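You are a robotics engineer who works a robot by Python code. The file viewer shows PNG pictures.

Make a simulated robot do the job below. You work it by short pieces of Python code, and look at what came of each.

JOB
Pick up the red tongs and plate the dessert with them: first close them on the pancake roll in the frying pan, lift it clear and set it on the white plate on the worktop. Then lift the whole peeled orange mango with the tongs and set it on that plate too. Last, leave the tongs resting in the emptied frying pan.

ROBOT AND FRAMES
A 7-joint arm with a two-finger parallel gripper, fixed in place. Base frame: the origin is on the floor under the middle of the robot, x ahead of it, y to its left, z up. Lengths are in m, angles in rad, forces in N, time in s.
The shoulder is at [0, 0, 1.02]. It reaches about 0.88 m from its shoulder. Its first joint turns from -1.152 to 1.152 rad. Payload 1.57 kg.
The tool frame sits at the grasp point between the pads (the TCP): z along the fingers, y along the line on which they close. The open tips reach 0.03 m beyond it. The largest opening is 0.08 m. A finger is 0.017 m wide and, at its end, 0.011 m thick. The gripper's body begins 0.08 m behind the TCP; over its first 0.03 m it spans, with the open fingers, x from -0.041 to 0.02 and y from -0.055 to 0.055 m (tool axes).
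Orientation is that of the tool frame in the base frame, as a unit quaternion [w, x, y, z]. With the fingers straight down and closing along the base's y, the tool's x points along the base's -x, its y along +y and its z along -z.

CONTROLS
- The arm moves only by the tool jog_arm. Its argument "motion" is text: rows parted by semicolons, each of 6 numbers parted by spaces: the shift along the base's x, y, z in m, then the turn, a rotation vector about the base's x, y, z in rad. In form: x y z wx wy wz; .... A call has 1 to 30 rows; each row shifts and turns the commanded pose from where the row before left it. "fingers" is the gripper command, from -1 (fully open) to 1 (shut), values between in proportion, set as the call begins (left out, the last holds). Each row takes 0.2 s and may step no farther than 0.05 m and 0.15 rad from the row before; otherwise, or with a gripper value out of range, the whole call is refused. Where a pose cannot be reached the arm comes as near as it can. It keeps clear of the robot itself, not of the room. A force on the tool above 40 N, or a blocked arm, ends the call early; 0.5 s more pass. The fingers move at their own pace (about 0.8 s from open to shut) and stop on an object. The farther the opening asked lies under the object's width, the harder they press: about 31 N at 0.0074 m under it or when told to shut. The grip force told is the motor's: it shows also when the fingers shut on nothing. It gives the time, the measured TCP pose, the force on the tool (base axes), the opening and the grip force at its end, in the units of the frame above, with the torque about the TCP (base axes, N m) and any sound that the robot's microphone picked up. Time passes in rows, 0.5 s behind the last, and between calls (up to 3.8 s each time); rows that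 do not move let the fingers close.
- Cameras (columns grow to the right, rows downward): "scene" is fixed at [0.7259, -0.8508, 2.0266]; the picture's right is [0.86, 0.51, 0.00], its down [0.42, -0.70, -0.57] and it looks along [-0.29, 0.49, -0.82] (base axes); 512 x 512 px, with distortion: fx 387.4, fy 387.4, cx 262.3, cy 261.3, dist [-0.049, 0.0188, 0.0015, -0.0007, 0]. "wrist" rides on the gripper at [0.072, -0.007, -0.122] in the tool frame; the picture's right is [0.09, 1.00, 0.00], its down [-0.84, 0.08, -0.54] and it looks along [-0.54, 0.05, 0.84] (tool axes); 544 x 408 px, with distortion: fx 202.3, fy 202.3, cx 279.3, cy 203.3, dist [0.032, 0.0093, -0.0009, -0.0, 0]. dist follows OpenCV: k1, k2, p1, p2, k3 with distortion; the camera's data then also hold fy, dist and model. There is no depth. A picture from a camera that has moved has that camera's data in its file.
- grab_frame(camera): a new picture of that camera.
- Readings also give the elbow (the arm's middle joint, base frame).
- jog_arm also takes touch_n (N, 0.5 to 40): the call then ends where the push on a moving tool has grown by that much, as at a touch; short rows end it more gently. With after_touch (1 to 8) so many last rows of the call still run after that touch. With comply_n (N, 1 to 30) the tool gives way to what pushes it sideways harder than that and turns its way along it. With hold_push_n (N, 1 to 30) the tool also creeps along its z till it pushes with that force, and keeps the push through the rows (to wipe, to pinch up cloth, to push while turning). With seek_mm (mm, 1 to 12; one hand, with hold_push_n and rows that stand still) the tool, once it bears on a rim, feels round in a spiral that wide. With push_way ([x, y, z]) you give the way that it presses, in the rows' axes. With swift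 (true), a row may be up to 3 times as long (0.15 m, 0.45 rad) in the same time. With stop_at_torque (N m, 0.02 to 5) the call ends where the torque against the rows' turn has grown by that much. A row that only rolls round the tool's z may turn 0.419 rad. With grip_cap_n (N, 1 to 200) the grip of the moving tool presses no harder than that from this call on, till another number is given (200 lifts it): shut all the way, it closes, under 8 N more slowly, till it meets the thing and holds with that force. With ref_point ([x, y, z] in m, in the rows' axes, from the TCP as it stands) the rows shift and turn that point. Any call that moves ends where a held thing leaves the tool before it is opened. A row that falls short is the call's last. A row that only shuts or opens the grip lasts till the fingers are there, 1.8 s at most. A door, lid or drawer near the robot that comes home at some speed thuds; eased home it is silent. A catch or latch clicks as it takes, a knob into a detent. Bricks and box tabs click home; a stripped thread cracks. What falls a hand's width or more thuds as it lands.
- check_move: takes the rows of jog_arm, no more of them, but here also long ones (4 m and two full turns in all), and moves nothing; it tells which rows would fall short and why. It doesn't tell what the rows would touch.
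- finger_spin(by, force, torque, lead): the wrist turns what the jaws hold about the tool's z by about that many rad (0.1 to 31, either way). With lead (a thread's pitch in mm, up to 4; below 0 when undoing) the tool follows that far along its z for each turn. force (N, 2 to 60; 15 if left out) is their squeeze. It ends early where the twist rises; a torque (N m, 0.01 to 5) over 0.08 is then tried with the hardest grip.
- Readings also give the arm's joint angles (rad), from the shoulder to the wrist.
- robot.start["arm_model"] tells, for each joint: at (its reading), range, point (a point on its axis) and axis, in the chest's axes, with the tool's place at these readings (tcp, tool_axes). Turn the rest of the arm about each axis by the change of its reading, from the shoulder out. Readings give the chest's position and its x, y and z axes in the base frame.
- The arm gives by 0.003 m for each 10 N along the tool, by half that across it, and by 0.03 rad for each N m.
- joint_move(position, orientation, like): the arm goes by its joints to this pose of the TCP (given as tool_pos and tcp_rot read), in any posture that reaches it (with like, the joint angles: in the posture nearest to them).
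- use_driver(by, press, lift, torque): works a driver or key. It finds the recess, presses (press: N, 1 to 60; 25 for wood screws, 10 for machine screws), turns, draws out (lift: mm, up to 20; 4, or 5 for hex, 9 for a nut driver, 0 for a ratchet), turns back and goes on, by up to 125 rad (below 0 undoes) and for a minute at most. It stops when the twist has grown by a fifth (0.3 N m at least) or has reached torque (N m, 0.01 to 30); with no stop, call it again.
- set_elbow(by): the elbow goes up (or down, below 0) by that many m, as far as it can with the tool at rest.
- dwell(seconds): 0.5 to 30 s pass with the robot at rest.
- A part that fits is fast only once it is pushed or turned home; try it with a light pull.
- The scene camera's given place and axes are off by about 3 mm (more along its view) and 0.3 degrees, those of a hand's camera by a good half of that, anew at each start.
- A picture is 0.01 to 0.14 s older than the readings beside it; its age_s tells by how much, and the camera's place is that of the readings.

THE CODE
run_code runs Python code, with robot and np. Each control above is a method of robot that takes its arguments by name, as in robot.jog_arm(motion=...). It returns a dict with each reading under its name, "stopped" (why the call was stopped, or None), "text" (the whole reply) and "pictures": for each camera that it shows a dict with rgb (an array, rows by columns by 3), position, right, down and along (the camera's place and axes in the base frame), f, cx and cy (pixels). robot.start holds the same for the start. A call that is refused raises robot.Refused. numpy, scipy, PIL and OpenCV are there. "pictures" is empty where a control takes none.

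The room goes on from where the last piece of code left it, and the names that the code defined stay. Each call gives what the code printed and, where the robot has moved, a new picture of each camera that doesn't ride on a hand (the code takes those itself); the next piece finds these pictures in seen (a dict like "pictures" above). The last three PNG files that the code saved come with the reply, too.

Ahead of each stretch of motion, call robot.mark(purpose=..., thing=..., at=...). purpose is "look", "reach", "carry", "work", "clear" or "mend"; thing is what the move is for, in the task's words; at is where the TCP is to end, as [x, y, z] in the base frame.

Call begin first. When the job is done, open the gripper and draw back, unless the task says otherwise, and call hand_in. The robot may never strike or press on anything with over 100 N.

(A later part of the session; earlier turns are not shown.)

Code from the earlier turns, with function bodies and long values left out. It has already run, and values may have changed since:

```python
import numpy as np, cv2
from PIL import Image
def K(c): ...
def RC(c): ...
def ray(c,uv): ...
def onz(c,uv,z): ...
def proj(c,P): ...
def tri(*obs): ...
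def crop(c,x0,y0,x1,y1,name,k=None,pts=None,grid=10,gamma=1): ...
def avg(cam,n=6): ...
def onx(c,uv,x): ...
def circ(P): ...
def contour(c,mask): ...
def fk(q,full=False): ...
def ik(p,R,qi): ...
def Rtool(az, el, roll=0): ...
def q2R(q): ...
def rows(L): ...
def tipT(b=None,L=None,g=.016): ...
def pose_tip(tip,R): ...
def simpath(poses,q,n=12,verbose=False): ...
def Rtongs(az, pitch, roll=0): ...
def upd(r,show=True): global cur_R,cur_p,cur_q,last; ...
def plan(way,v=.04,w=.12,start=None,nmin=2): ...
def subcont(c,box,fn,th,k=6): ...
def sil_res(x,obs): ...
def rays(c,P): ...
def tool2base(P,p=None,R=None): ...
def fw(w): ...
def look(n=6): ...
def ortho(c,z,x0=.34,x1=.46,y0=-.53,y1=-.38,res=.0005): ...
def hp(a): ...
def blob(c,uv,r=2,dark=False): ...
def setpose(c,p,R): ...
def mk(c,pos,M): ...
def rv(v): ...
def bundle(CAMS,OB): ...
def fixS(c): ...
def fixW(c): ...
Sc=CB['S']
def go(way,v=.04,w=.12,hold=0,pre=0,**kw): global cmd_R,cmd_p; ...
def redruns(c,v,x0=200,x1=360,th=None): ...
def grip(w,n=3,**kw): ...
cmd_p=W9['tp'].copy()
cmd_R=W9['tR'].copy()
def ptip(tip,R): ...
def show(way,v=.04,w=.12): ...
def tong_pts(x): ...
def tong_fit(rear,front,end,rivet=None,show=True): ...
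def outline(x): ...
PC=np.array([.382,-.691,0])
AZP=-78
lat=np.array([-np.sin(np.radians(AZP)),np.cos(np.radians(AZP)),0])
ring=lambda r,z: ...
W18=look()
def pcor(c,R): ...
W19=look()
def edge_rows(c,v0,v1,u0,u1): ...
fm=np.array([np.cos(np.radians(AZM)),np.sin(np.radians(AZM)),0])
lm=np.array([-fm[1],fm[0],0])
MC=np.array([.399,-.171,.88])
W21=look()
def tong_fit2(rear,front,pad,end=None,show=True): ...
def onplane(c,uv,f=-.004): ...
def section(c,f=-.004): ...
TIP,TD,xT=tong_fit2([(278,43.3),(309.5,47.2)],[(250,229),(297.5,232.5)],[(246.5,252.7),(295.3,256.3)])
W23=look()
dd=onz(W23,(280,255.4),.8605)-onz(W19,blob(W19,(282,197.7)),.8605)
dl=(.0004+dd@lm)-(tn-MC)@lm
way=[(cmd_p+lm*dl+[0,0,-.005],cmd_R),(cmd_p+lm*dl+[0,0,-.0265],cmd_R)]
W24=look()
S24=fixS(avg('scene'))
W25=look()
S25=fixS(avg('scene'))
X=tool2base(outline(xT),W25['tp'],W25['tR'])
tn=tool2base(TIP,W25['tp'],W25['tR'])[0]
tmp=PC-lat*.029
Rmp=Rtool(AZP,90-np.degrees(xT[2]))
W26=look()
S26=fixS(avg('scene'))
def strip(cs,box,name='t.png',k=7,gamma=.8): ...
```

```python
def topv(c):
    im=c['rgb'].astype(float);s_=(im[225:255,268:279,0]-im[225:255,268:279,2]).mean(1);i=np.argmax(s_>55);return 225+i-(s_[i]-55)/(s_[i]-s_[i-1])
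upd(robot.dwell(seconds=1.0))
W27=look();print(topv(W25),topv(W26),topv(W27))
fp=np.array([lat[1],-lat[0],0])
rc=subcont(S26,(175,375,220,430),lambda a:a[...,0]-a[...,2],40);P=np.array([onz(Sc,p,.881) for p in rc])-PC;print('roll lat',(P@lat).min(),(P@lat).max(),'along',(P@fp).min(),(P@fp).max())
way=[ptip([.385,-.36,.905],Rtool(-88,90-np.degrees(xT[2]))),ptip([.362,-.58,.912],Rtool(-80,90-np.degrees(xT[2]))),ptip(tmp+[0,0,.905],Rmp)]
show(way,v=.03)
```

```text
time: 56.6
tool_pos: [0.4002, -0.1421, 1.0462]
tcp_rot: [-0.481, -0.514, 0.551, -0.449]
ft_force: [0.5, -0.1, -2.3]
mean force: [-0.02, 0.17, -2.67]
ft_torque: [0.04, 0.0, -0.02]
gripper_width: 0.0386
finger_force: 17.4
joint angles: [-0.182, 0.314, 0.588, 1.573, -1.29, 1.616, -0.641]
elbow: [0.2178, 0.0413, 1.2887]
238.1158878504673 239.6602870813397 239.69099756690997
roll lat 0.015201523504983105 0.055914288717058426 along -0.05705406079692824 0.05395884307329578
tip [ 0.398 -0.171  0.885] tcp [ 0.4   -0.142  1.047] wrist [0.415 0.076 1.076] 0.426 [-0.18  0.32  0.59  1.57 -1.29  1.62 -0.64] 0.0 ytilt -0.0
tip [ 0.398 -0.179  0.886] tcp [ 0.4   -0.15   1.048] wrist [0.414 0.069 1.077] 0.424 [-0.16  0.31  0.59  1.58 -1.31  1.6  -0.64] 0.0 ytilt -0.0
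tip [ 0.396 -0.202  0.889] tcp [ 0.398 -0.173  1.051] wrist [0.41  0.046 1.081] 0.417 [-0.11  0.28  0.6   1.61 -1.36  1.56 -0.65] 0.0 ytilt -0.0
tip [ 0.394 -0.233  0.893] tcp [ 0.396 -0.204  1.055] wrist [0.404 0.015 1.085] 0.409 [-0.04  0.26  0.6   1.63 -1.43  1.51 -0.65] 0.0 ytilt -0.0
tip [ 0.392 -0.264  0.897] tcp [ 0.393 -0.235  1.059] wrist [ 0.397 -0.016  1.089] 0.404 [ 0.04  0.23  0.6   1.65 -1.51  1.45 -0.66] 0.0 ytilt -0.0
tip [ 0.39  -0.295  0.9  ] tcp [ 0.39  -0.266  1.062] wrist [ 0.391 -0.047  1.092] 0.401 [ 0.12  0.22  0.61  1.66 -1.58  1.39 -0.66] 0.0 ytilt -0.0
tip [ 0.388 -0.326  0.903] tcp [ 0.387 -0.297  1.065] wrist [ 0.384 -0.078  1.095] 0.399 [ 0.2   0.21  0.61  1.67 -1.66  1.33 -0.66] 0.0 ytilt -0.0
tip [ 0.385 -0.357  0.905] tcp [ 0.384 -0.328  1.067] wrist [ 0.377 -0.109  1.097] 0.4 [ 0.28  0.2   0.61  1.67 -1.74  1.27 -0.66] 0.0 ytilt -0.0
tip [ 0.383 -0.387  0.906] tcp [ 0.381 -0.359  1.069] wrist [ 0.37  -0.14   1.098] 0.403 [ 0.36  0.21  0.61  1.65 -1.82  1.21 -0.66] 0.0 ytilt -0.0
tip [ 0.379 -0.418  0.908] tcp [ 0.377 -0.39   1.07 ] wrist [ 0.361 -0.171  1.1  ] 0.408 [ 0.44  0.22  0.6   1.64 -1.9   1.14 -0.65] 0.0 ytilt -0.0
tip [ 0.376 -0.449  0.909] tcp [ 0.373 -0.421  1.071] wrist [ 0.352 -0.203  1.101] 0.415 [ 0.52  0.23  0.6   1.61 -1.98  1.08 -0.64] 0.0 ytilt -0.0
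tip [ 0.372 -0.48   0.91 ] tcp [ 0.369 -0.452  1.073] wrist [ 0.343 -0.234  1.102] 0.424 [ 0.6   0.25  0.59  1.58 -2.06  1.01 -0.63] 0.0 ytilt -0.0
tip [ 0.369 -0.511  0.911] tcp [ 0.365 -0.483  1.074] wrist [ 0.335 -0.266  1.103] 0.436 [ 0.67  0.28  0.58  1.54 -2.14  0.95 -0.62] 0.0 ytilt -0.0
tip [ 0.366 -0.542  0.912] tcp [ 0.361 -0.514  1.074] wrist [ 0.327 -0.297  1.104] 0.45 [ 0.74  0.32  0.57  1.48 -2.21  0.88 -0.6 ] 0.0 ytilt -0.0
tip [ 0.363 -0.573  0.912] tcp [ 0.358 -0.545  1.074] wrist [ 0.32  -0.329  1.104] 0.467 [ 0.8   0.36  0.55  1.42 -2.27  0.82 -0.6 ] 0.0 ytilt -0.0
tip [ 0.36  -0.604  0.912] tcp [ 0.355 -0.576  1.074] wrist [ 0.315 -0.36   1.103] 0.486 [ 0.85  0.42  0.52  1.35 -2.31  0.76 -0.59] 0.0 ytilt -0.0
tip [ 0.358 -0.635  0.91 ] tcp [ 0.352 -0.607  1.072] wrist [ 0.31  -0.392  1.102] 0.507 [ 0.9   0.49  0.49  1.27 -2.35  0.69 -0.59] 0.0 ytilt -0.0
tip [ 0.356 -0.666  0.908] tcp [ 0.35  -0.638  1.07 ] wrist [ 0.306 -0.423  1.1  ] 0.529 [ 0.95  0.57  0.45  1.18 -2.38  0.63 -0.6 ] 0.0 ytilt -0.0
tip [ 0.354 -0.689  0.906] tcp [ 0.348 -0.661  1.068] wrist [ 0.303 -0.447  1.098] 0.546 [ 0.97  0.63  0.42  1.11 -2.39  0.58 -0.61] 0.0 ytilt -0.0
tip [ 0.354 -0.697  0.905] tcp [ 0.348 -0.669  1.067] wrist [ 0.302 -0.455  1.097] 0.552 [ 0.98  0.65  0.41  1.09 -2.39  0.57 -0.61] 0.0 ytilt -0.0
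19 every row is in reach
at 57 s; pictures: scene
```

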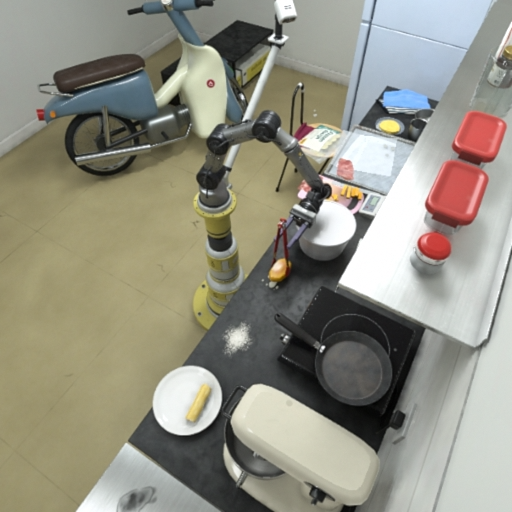

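```python
tmp=PC-lat*.027
way=[ptip([.388,-.36,.905],Rtool(-88,90-np.degrees(xT[2]))),ptip([.366,-.58,.912],Rtool(-80,90-np.degrees(xT[2]))),ptip(tmp+[0,0,.902],Rmp)]
robot.mark(purpose='carry',thing='peeled orange mango',at=ptip(tmp+[0,0,.873],Rmp)[0].round(3).tolist())
go(way,v=.025)
W28=look();S28=fixS(avg('scene'));print(topv(W28),tool2base(TIP,W28['tp'],W28['tR']))
strip([W27,W28],(225,205,315,285));crop(S28,140,330,250,445,'s.png',gamma=1.3)
```

```text
time: 61.5
tool_pos: [0.3502, -0.6703, 1.0637]
tcp_rot: [0.413, 0.585, -0.475, 0.512]
ft_force: [1.3, 0.0, -3.2]
ft_torque: [0.12, 0.05, 0.03]
gripper_width: 0.0386
finger_force: 16.7
joint angles: [0.983, 0.654, 0.424, 1.072, -2.391, 0.569, -0.609]
elbow: [0.1612, -0.2397, 1.2302]
joints allow a turn about the tool's z of: [4.363, -2.443]
rows 23 pos err [ 0.0005 -0.0018 -0.0007] [-0.0011 -0.001   0.0005] rot err [ 0.0026 -0.0027  0.0002] [-0.0006 -0.0049 -0.002 ]
240.2844364937388 [[ 0.3559 -0.6982  0.9015]]
at 62 s; pictures: scene, t.png, s.png
```

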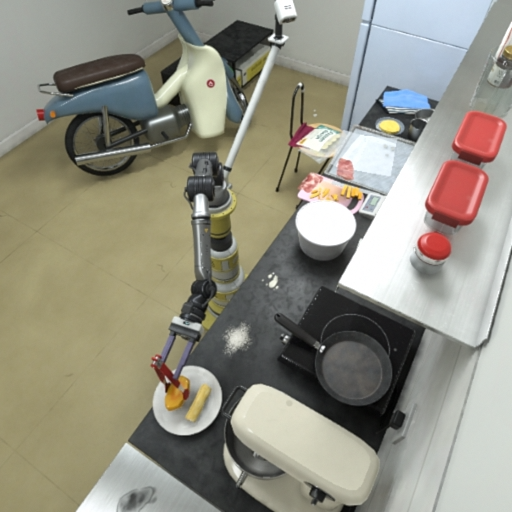

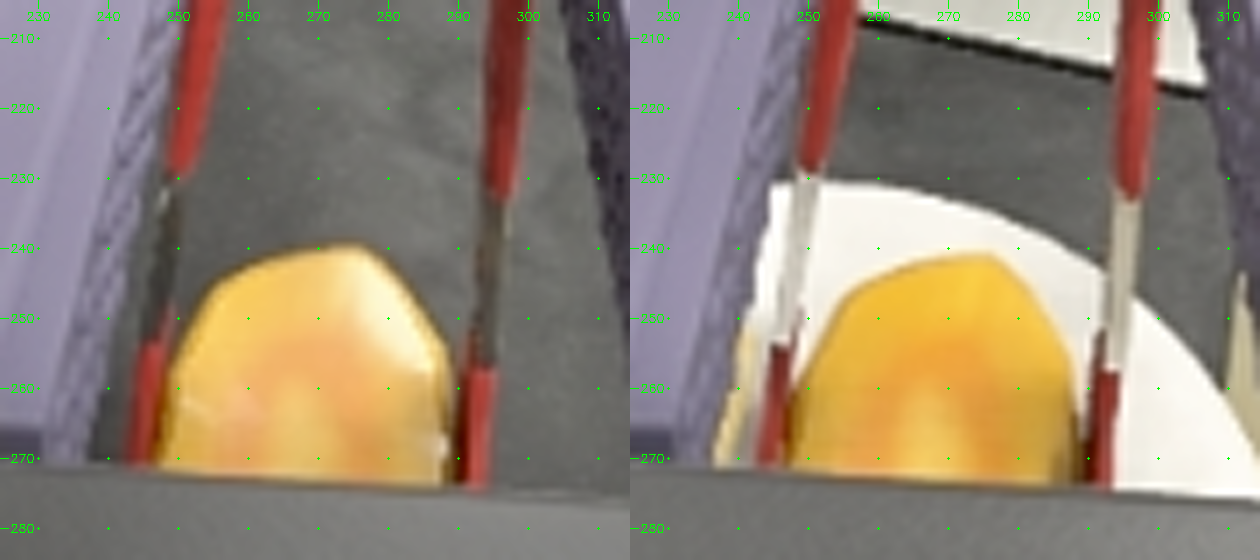

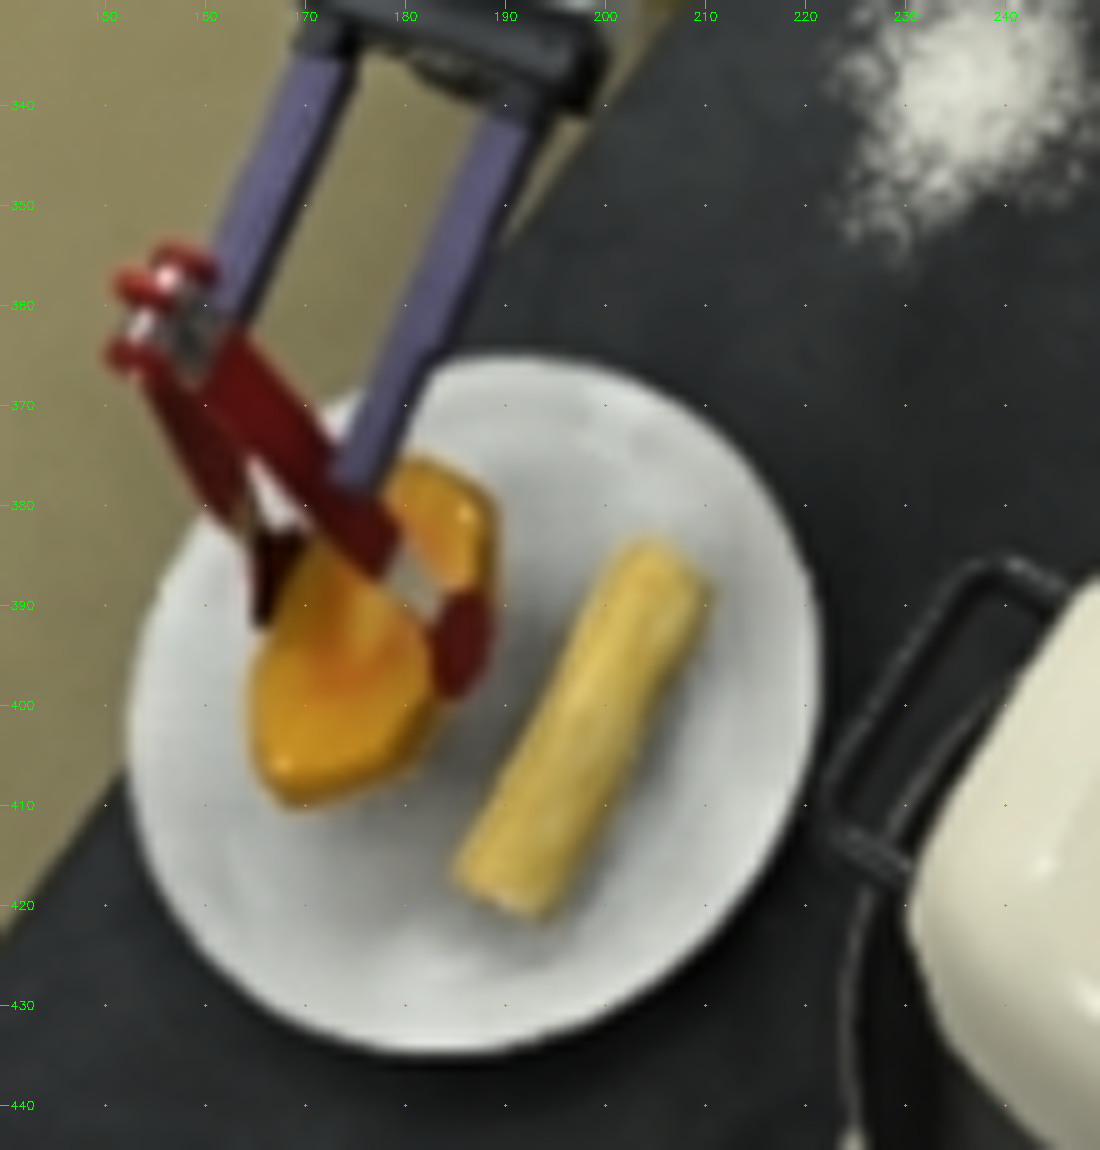

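```python
go([ptip(tmp+[0,0,.872],Rmp)],v=.006,hold=4)
W29=look();S29=fixS(avg('scene'));print(topv(W29),tool2base(TIP,W29['tp'],W29['tR']))
crop(S29,140,330,250,445,'s.png',gamma=1.3)
```

```text
time: 63.8
tool_pos: [0.3496, -0.6705, 1.0345]
tcp_rot: [0.414, 0.583, -0.474, 0.514]
ft_force: [-0.3, 0.3, 0.4]
mean force: [-0.05, -0.1, -0.27]
ft_torque: [-0.01, -0.02, 0.02]
gripper_width: 0.0386
finger_force: 16.9
joint angles: [0.983, 0.684, 0.464, 1.056, -2.447, 0.613, -0.543]
elbow: [0.1639, -0.2441, 1.2119]
joints allow a turn about the tool's z of: [4.189, -2.443]
rows 11 pos err [-0.0001 -0.002   0.0001] [-0.0009 -0.0016  0.0016] rot err [-0.0031 -0.0053  0.0001] [-0.0044 -0.0052 -0.0026]
239.141065830721 [[ 0.3562 -0.699   0.8728]]
at 64 s; pictures: scene, s.png
```

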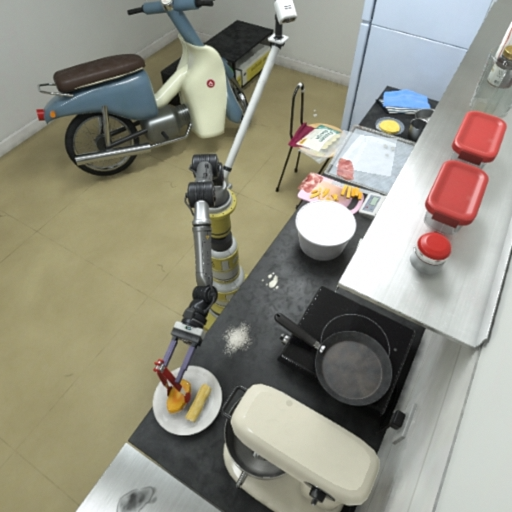

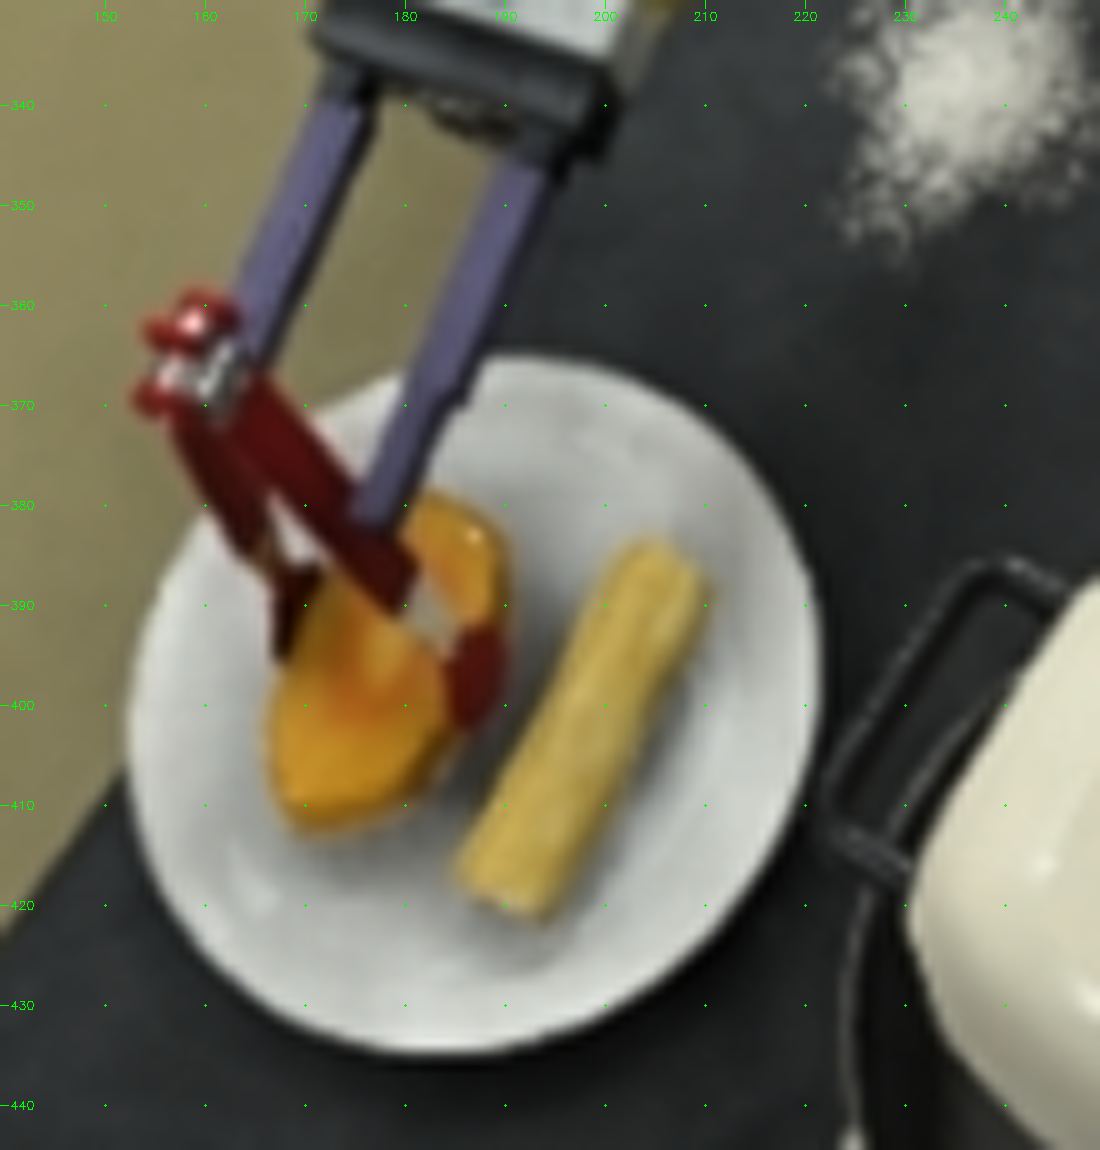

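```python
way=[ptip(tmp+[0,0,.925],Rmp)]
robot.mark(purpose='clear',thing='peeled orange mango',at=way[-1][0].round(3).tolist())
r=grip(.0398,1)
assert 1.8<r['finger_force']<7 and not r['stopped']
go(way,v=.008,hold=2)
W30=look();S30=fixS(avg('scene'));X=tool2base(outline(xT),W30['tp'],W30['tR'])
crop(S30,140,330,250,445,'s.png',gamma=1.3)
crop(W30,230,190,320,290,'w.png',grid=10,pts=proj(W30,X))
crop(W30,255,10,335,60,'t.png',grid=10,pts=proj(W30,X))
```

```text
asked 0.0398 width 0.0407 force 0.3 mean [0.15, 0.07, 0.1] None
Traceback (most recent call last):
  File "code53", line 5, in <module>
    assert 1.8<r['finger_force']<7 and not r['stopped']
           ^^^^^^^^^^^^^^^^^^^^^^^^^^^^^^^^^^^^^^^^^^^^
AssertionError
at 65 s; pictures: scene
```

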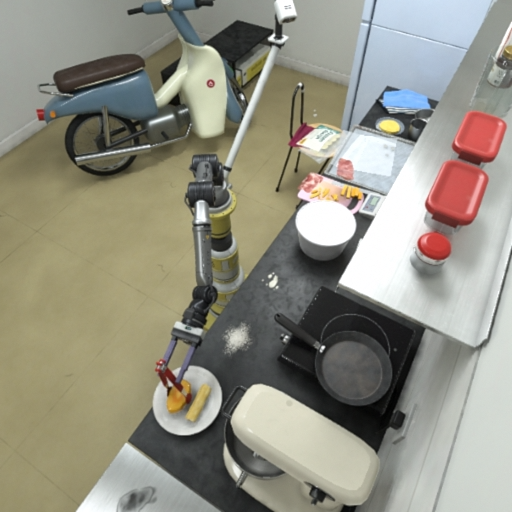

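```python
W30=look();S30=fixS(avg('scene'));X=tool2base(outline(xT),W30['tp'],W30['tR'])
strip([S29,S30],(145,345,215,425),'s.png',9,1)
strip([W29,W30],(230,160,320,285),'w.png',7)
strip([W29,W30],(255,10,335,85),'t.png',8)
```

```text
at 65 s; pictures: s.png, w.png, t.png
```

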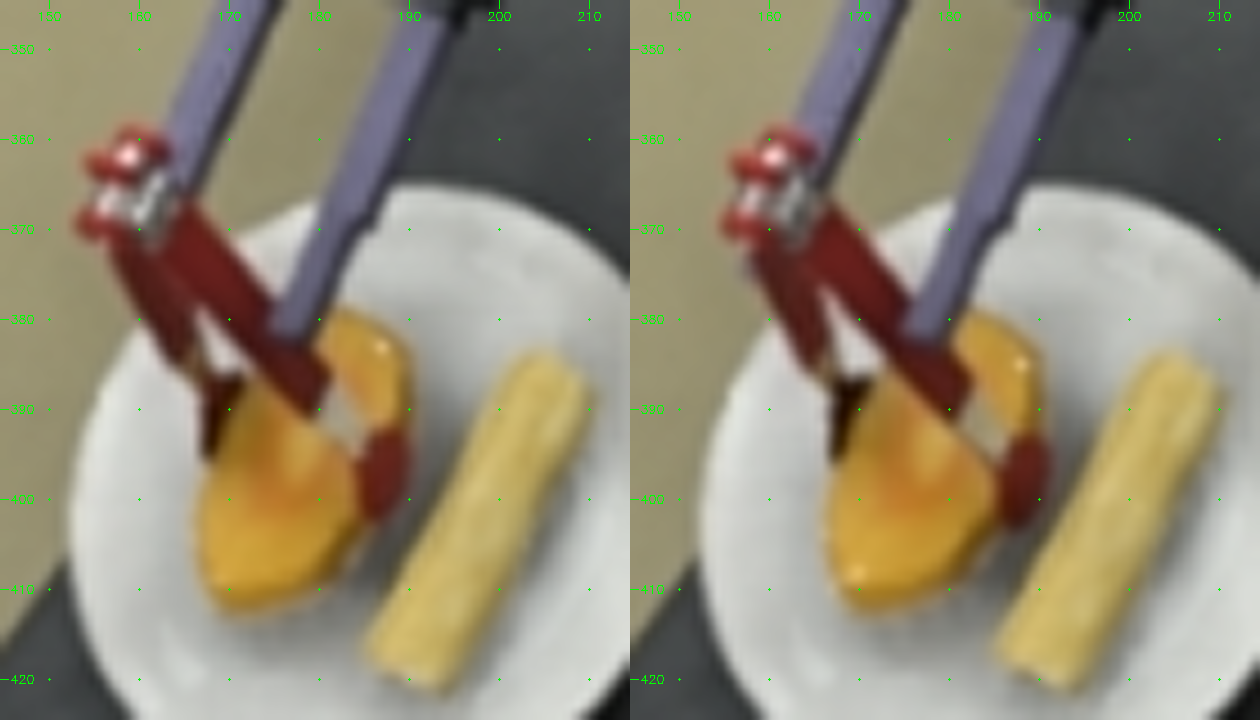

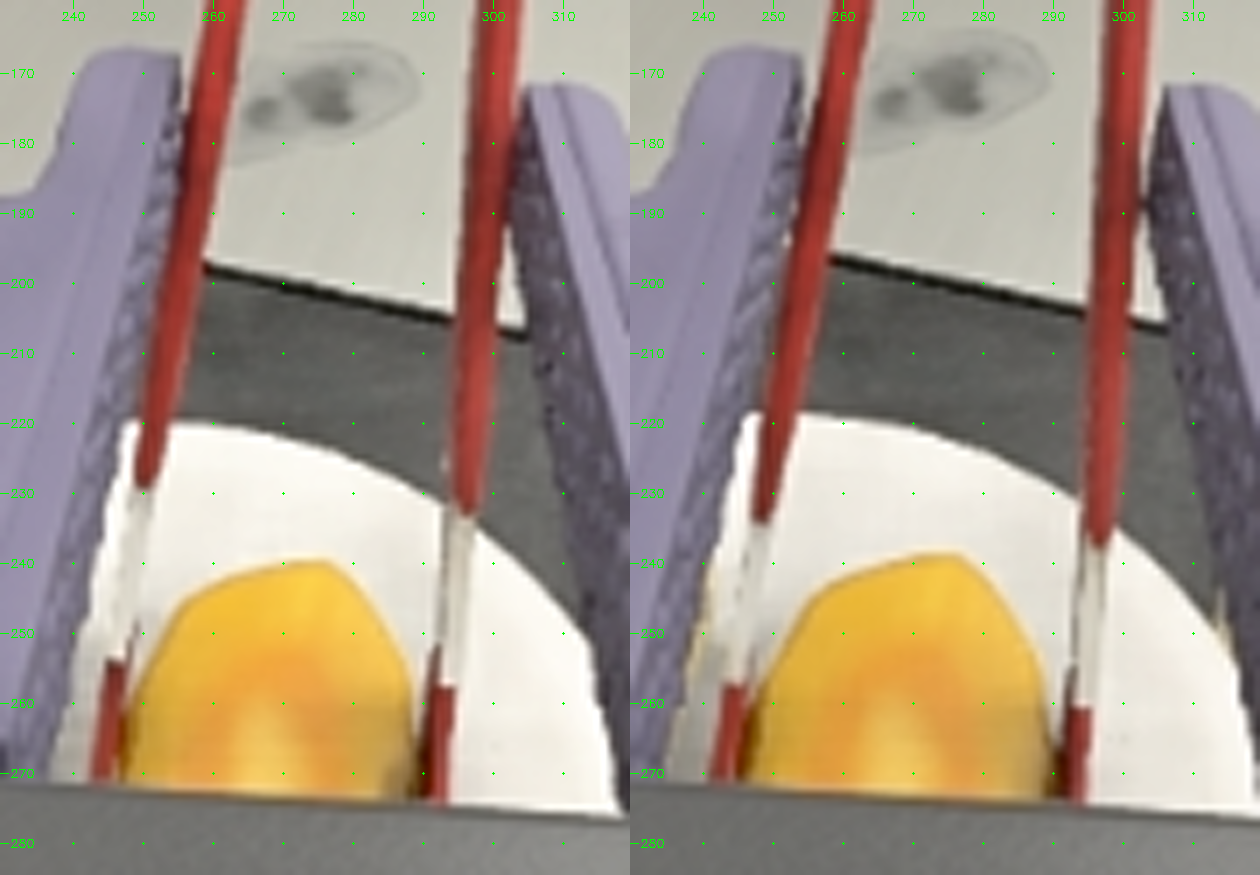

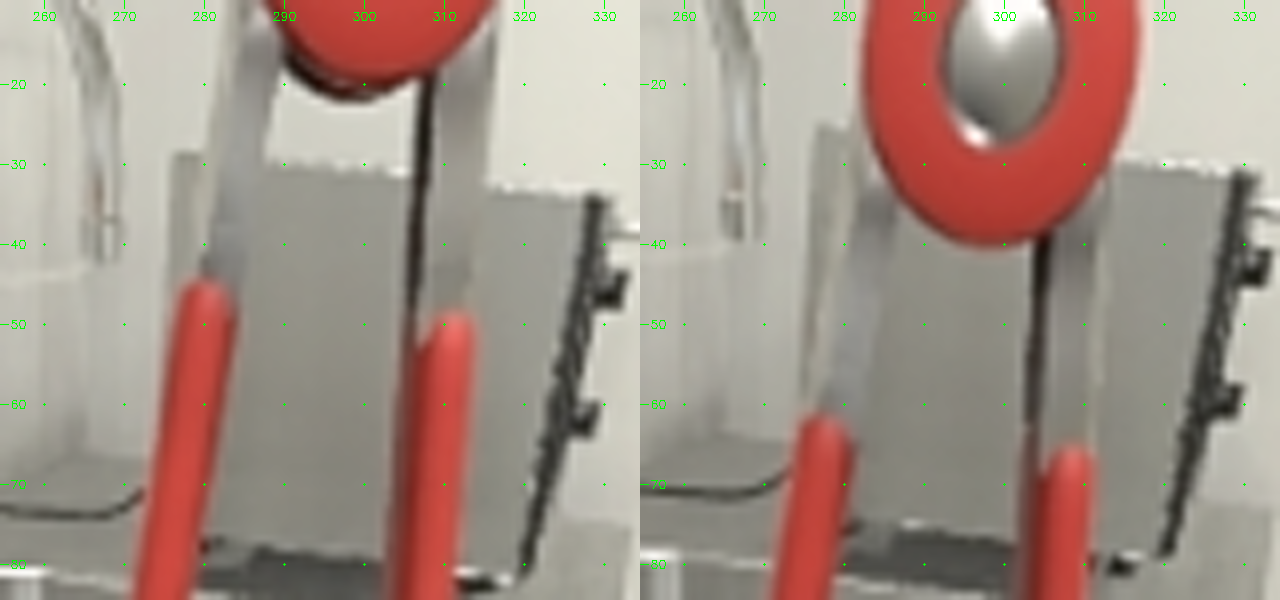

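```python
TIP,TD,xT=tong_fit2([(277.8,61.5),(308.8,65.3)],[(248.3,234.3),(296.3,238)],[(244.8,257),(294,260.3)])
print(tool2base(TIP,W30['tp'],W30['tR']),W30['tR']@TD)
robot.mark(purpose='mend',thing='red tongs',at=(cmd_p+[0,0,-.009]).round(3).tolist())
r=go([(cmd_p+[0,0,-.008]+fp*.001,cmd_R)],v=.002,hold=2)
```

```text
beta 81.7 corner s 0.1022 h -0.0015 tip [-0.1639 -0.0018  0.0511] gap cc 0.0696 res [-0.2  0.1  0.1  0.  -0.1  0.1  0.2 -0.1 -0.1 -0.3  0.1 -0. ]
[[ 0.3578 -0.6972  0.8637]] [ 0.0038 -0.0054 -1.    ]
time: 66.4
tool_pos: [0.3519, -0.6707, 1.0296]
tcp_rot: [0.414, 0.583, -0.472, 0.515]
ft_force: [1.4, 0.7, 4.4]
mean force: [0.11, 0.77, 3.52]
ft_torque: [-0.05, 0.05, 0.01]
gripper_width: 0.0407
finger_force: 4.8
joint angles: [0.981, 0.698, 0.468, 1.047, -2.454, 0.618, -0.536]
elbow: [0.1664, -0.2501, 1.2073]
joints allow a turn about the tool's z of: [4.189, -2.443]
rows 8 pos err [ 0.002  -0.0013  0.0032] [ 0.0011 -0.0011  0.002 ] rot err [-0.0061 -0.0048  0.0032] [-0.0028 -0.0029  0.0001]
at 66 s; pictures: scene
```

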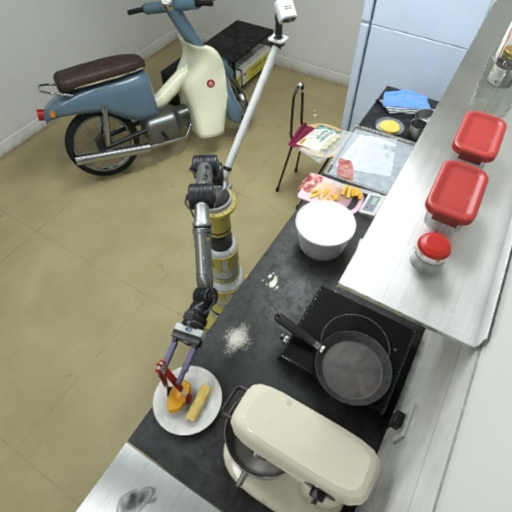

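```python
robot.mark(purpose='clear',thing='peeled orange mango',at=(cmd_p+[0,0,.05]).round(3).tolist())
r=go([(cmd_p+[0,0,.016],cmd_R)],v=.004,hold=2)
if -1.9<r['mean force'][2]<-.35 and r['finger_force']>1.7 and not r['stopped']:
    r=go([(cmd_p+[0,0,.032],cmd_R)],v=.006,hold=2)
W31=look();S31=fixS(avg('scene'))
strip([S30,S31],(140,340,220,430),'s.png',8,1)
strip([W30,W31],(230,190,320,285),'w.png',7)
crop(W31,255,10,335,85,'t.png')
```

```text
time: 68.3
tool_pos: [0.3507, -0.67, 1.0426]
tcp_rot: [0.413, 0.585, -0.475, 0.511]
ft_force: [-0.7, -0.4, -0.3]
mean force: [-0.09, -0.46, -0.83]
ft_torque: [-0.01, -0.02, 0.02]
gripper_width: 0.0374
finger_force: 22.0
joint angles: [0.981, 0.681, 0.45, 1.056, -2.423, 0.592, -0.571]
elbow: [0.1603, -0.2438, 1.218]
joints allow a turn about the tool's z of: [4.189, -2.443]
stopped in row 8: the held thing left the tool; the commanded pose is now the measured one
rows 8 pos err [ 0.0008 -0.0006  0.0002] [ 0.0009 -0.0007 -0.0007] rot err [ 0.0036 -0.0015 -0.0007] [ 0.0043 -0.0014  0.0001]
STOPPED stopped in row 8: the held thing left the tool; the commanded pose is now the measured one
at 68 s; pictures: scene, s.png, w.png, t.png
```

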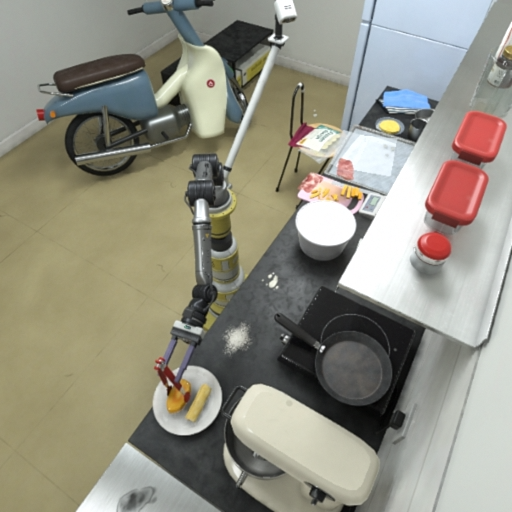

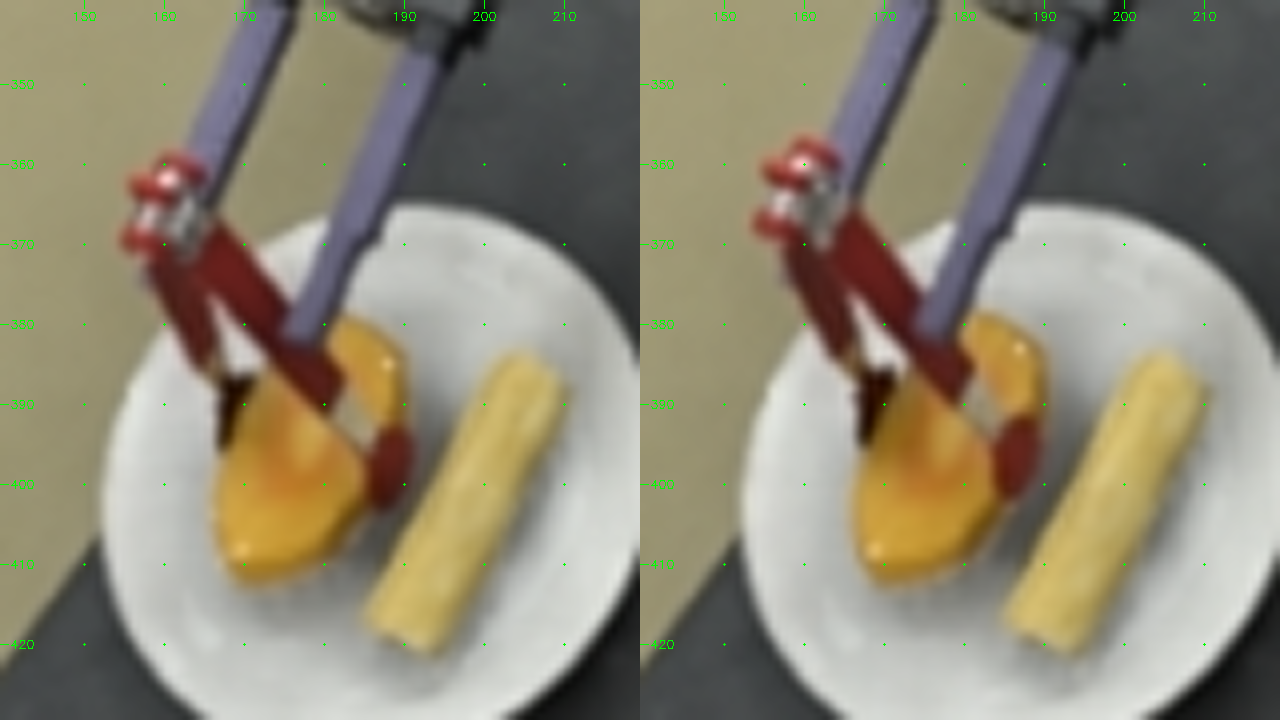

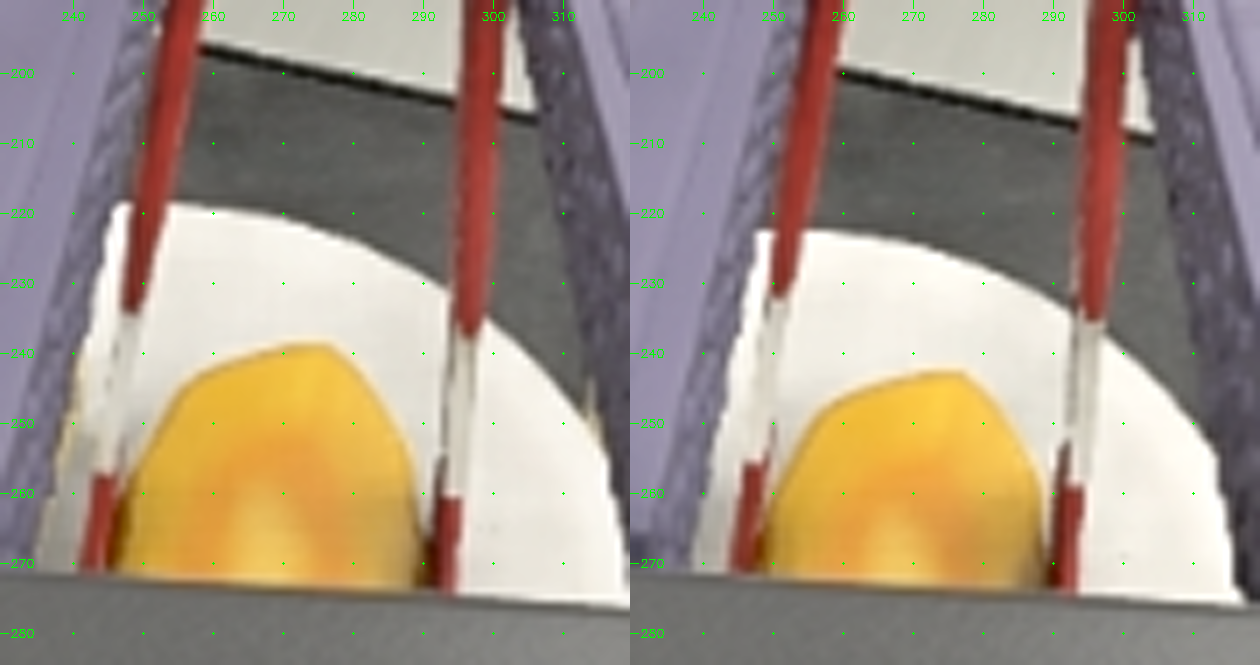

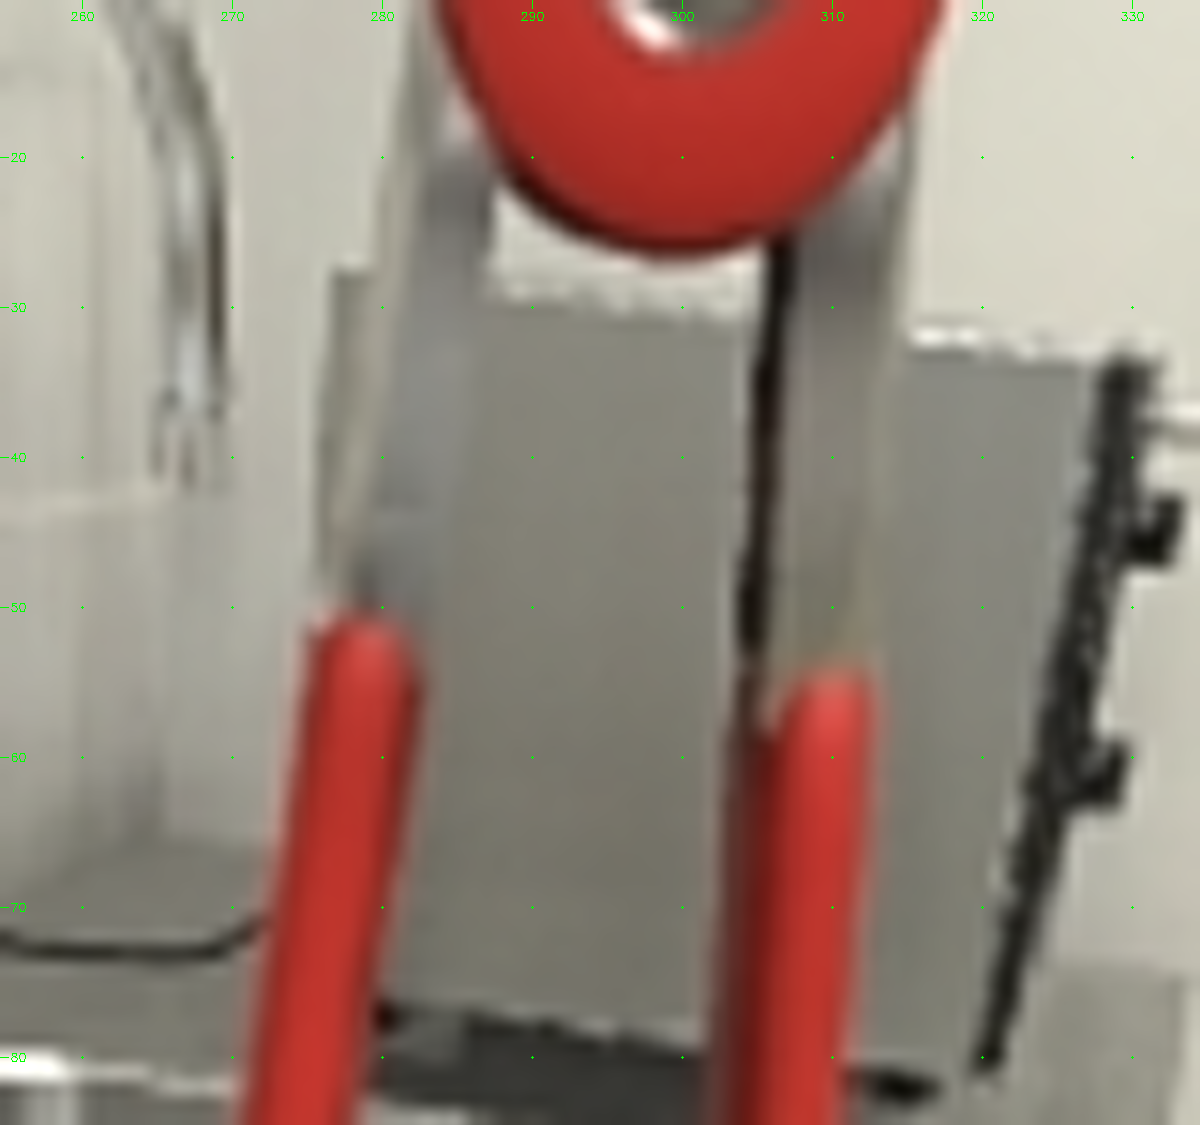

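```python
TIP,TD,xT=tong_fit2([(278.6,50.8),(310.3,54.6)],[(250.6,232),(295.6,235.4)],[(247.3,255.6),(293,259)])
r=grip(.0388,2,grip_cap_n=200)
if 2<r['finger_force']<8.5 and not r['stopped']:
    r=go([(cmd_p+[0,0,.036],cmd_R)],v=.007,hold=2)
W32=look();S32=fixS(avg('scene'))
strip([S31,S32],(140,340,220,430),'s.png',8,1)
strip([W31,W32],(230,190,320,285),'w.png',7)
crop(W32,255,10,335,85,'t.png')
```

```text
beta 81.9 corner s 0.1065 h -0.0022 tip [-0.1598 -0.001   0.0492] gap cc 0.0635 res [ 0.   0.1  0.1  0.1 -0.2  0.2 -0.  -0.1 -0.1 -0.1  0.2 -0.2]
asked 0.0388 width 0.0384 force 0.4 mean [0.21, -0.09, -0.11] None
at 69 s; pictures: scene, s.png, w.png, t.png
```

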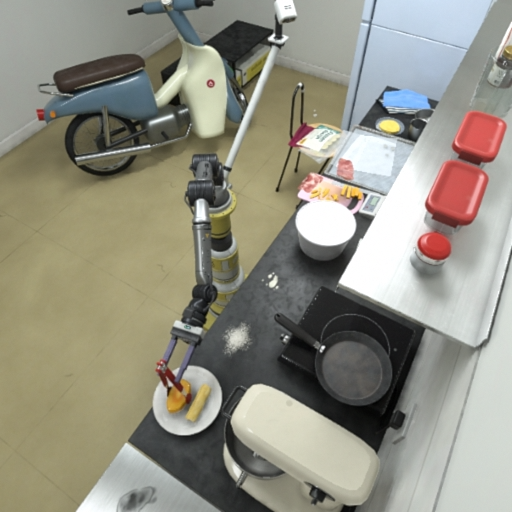

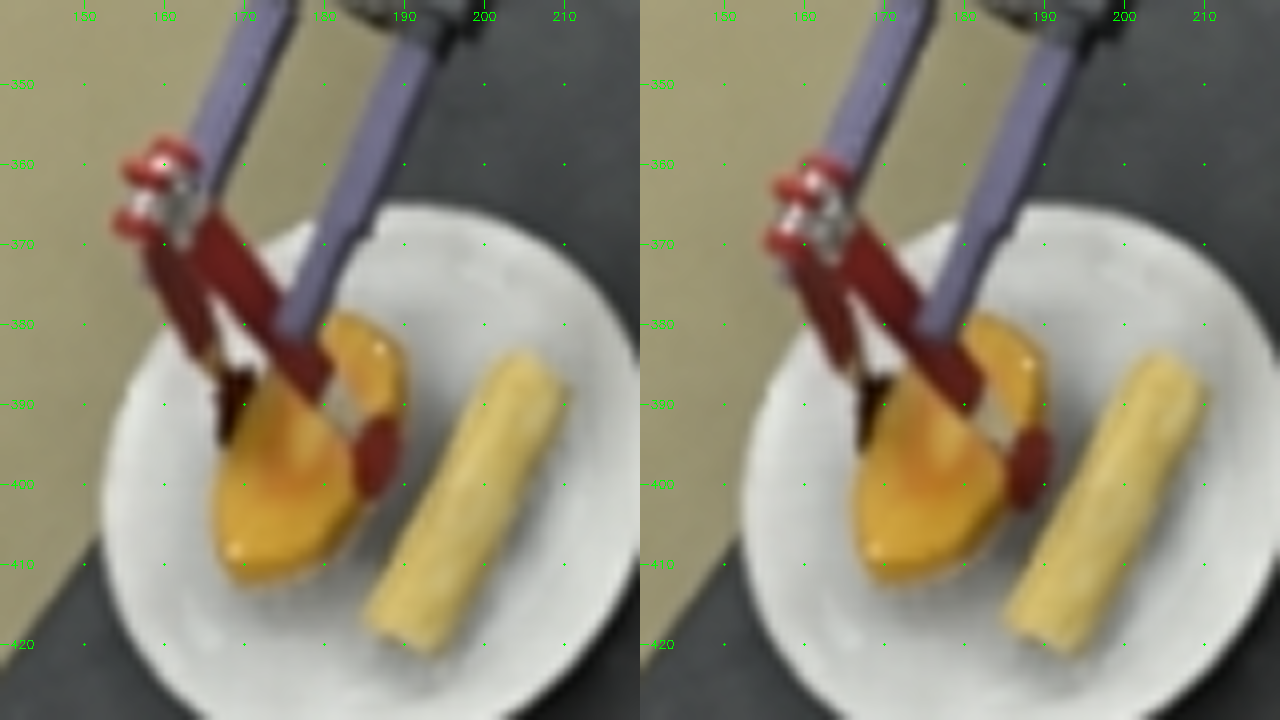

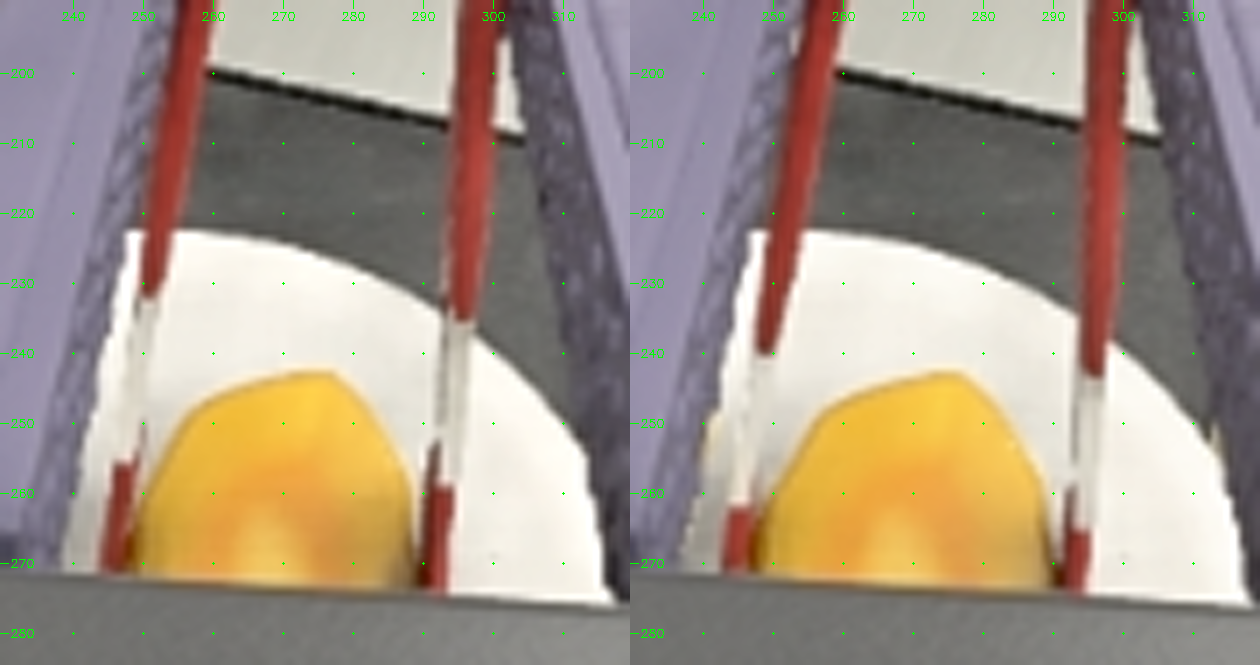

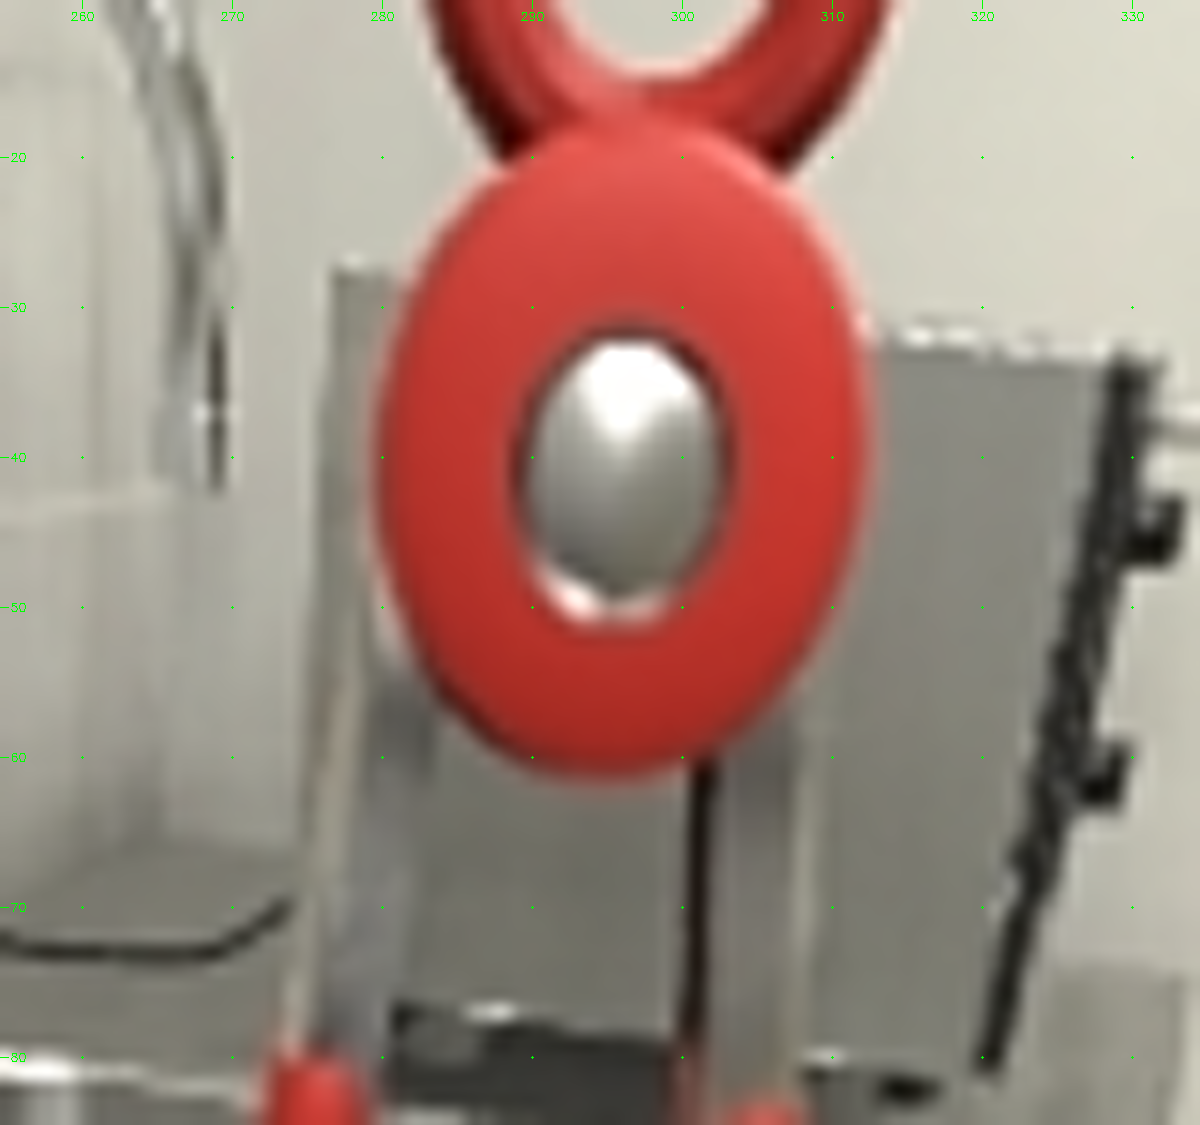

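```python
def fshift(c,ref,box):
    x0,y0,x1,y1=box
    def m(c):
        a=c['rgb'].astype(np.float32);return (a[...,2]-a[...,1])/(a.mean(2)+15)
    A=cv2.resize(m(ref)[y0:y1,x0:x1],None,fx=10,fy=1,interpolation=cv2.INTER_CUBIC);B=cv2.resize(m(c)[y0:y1,x0-6:x1+6],None,fx=10,fy=1,interpolation=cv2.INTER_CUBIC)
    r=cv2.matchTemplate(B,A,cv2.TM_CCOEFF_NORMED)[0];return (r.argmax()-60)/10
for n,c,w in [('W21',W21,.0404),('W18',W18,.0365),('W24',W24,.0409),('W25',W25,.0391),('W29',W29,.0386),('W30',W30,.0407),('W31',W31,.0374),('W32',W32,.0384)]:
    a=fshift(c,W30,(228,192,256,215));b=fshift(c,W30,(300,196,336,220));print(n,w,a,b,round(.0407+(b-a)*.00076,4))
TIP,TD,xT=tong_fit2([(275.5,79.7),(305.7,83.3)],[(249,240),(295.6,243.4)],[(245.4,262),(293.5,265.3)])
print(tool2base(TIP,W32['tp'],W32['tR']),W32['tR']@TD)
strip([W30,W32],(245,165,315,205),'t.png',10,1)
```

```text
W21 0.0404 5.6 -0.4 0.0361
W18 0.0365 3.2 -2.9 0.0361
W24 0.0409 0.3 0.0 0.0405
W25 0.0391 1.7 -1.3 0.0384
W29 0.0386 1.9 -1.6 0.038
W30 0.0407 0.0 0.0 0.0407
W31 0.0374 2.8 -2.5 0.0367
W32 0.0384 1.9 -1.6 0.038
beta 81.7 corner s 0.0944 h -0.0026 tip [-0.1718 -0.0006  0.051 ] gap cc 0.0693 res [ 0.1  0.2 -0.   0.2 -0.1  0.1 -0.1 -0.2 -0.1  0.1  0.2 -0.2]
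[[ 0.3571 -0.6966  0.8648]] [ 0.0036 -0.0073 -1.    ]
at 69 s; pictures: t.png
```

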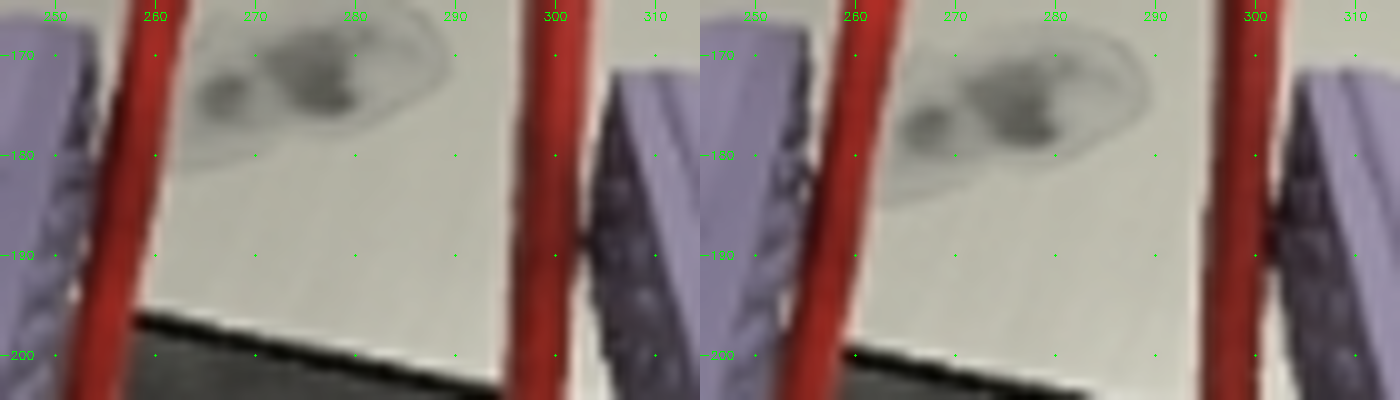

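```python
robot.mark(purpose='mend',thing='red tongs',at=(cmd_p+[0,0,.048]).round(3).tolist())
r=grip(.0353,1)
if 2.5<r['finger_force']<11:
    if r['stopped']: cmd_p=W32['tp'].copy()
    robot.mark(purpose='clear',thing='peeled orange mango',at=(cmd_p+[0,0,.048]).round(3).tolist())
    r=go([(cmd_p+[0,0,.048],cmd_R)],v=.007)
W33=look();S33=fixS(avg('scene'))
strip([S32,S33],(140,340,220,430),'s.png',8,1)
strip([W32,W33],(230,190,320,285),'w.png',7)
crop(W33,255,20,335,105,'t.png')
```

```text
asked 0.0353 width 0.0379 force 7.6 mean [0.22, 0.05, 0.11] None
time: 71.9
tool_pos: [0.3505, -0.6728, 1.091]
tcp_rot: [0.413, 0.585, -0.475, 0.511]
ft_force: [-0.7, 0.5, 0.2]
ft_torque: [0.04, 0.07, 0.02]
gripper_width: 0.0361
finger_force: 2.7
joint angles: [0.983, 0.644, 0.379, 1.066, -2.314, 0.52, -0.7]
elbow: [0.1567, -0.2375, 1.2396]
joints allow a turn about the tool's z of: [4.538, -2.269]
rows 8 pos err [-0.0003 -0.0027  0.0009] [-0.0005 -0.0013  0.0001] rot err [-0.0004 -0.     -0.0004] [0.0013 0.0004 0.    ]
at 72 s; pictures: scene, s.png, w.png, t.png
```

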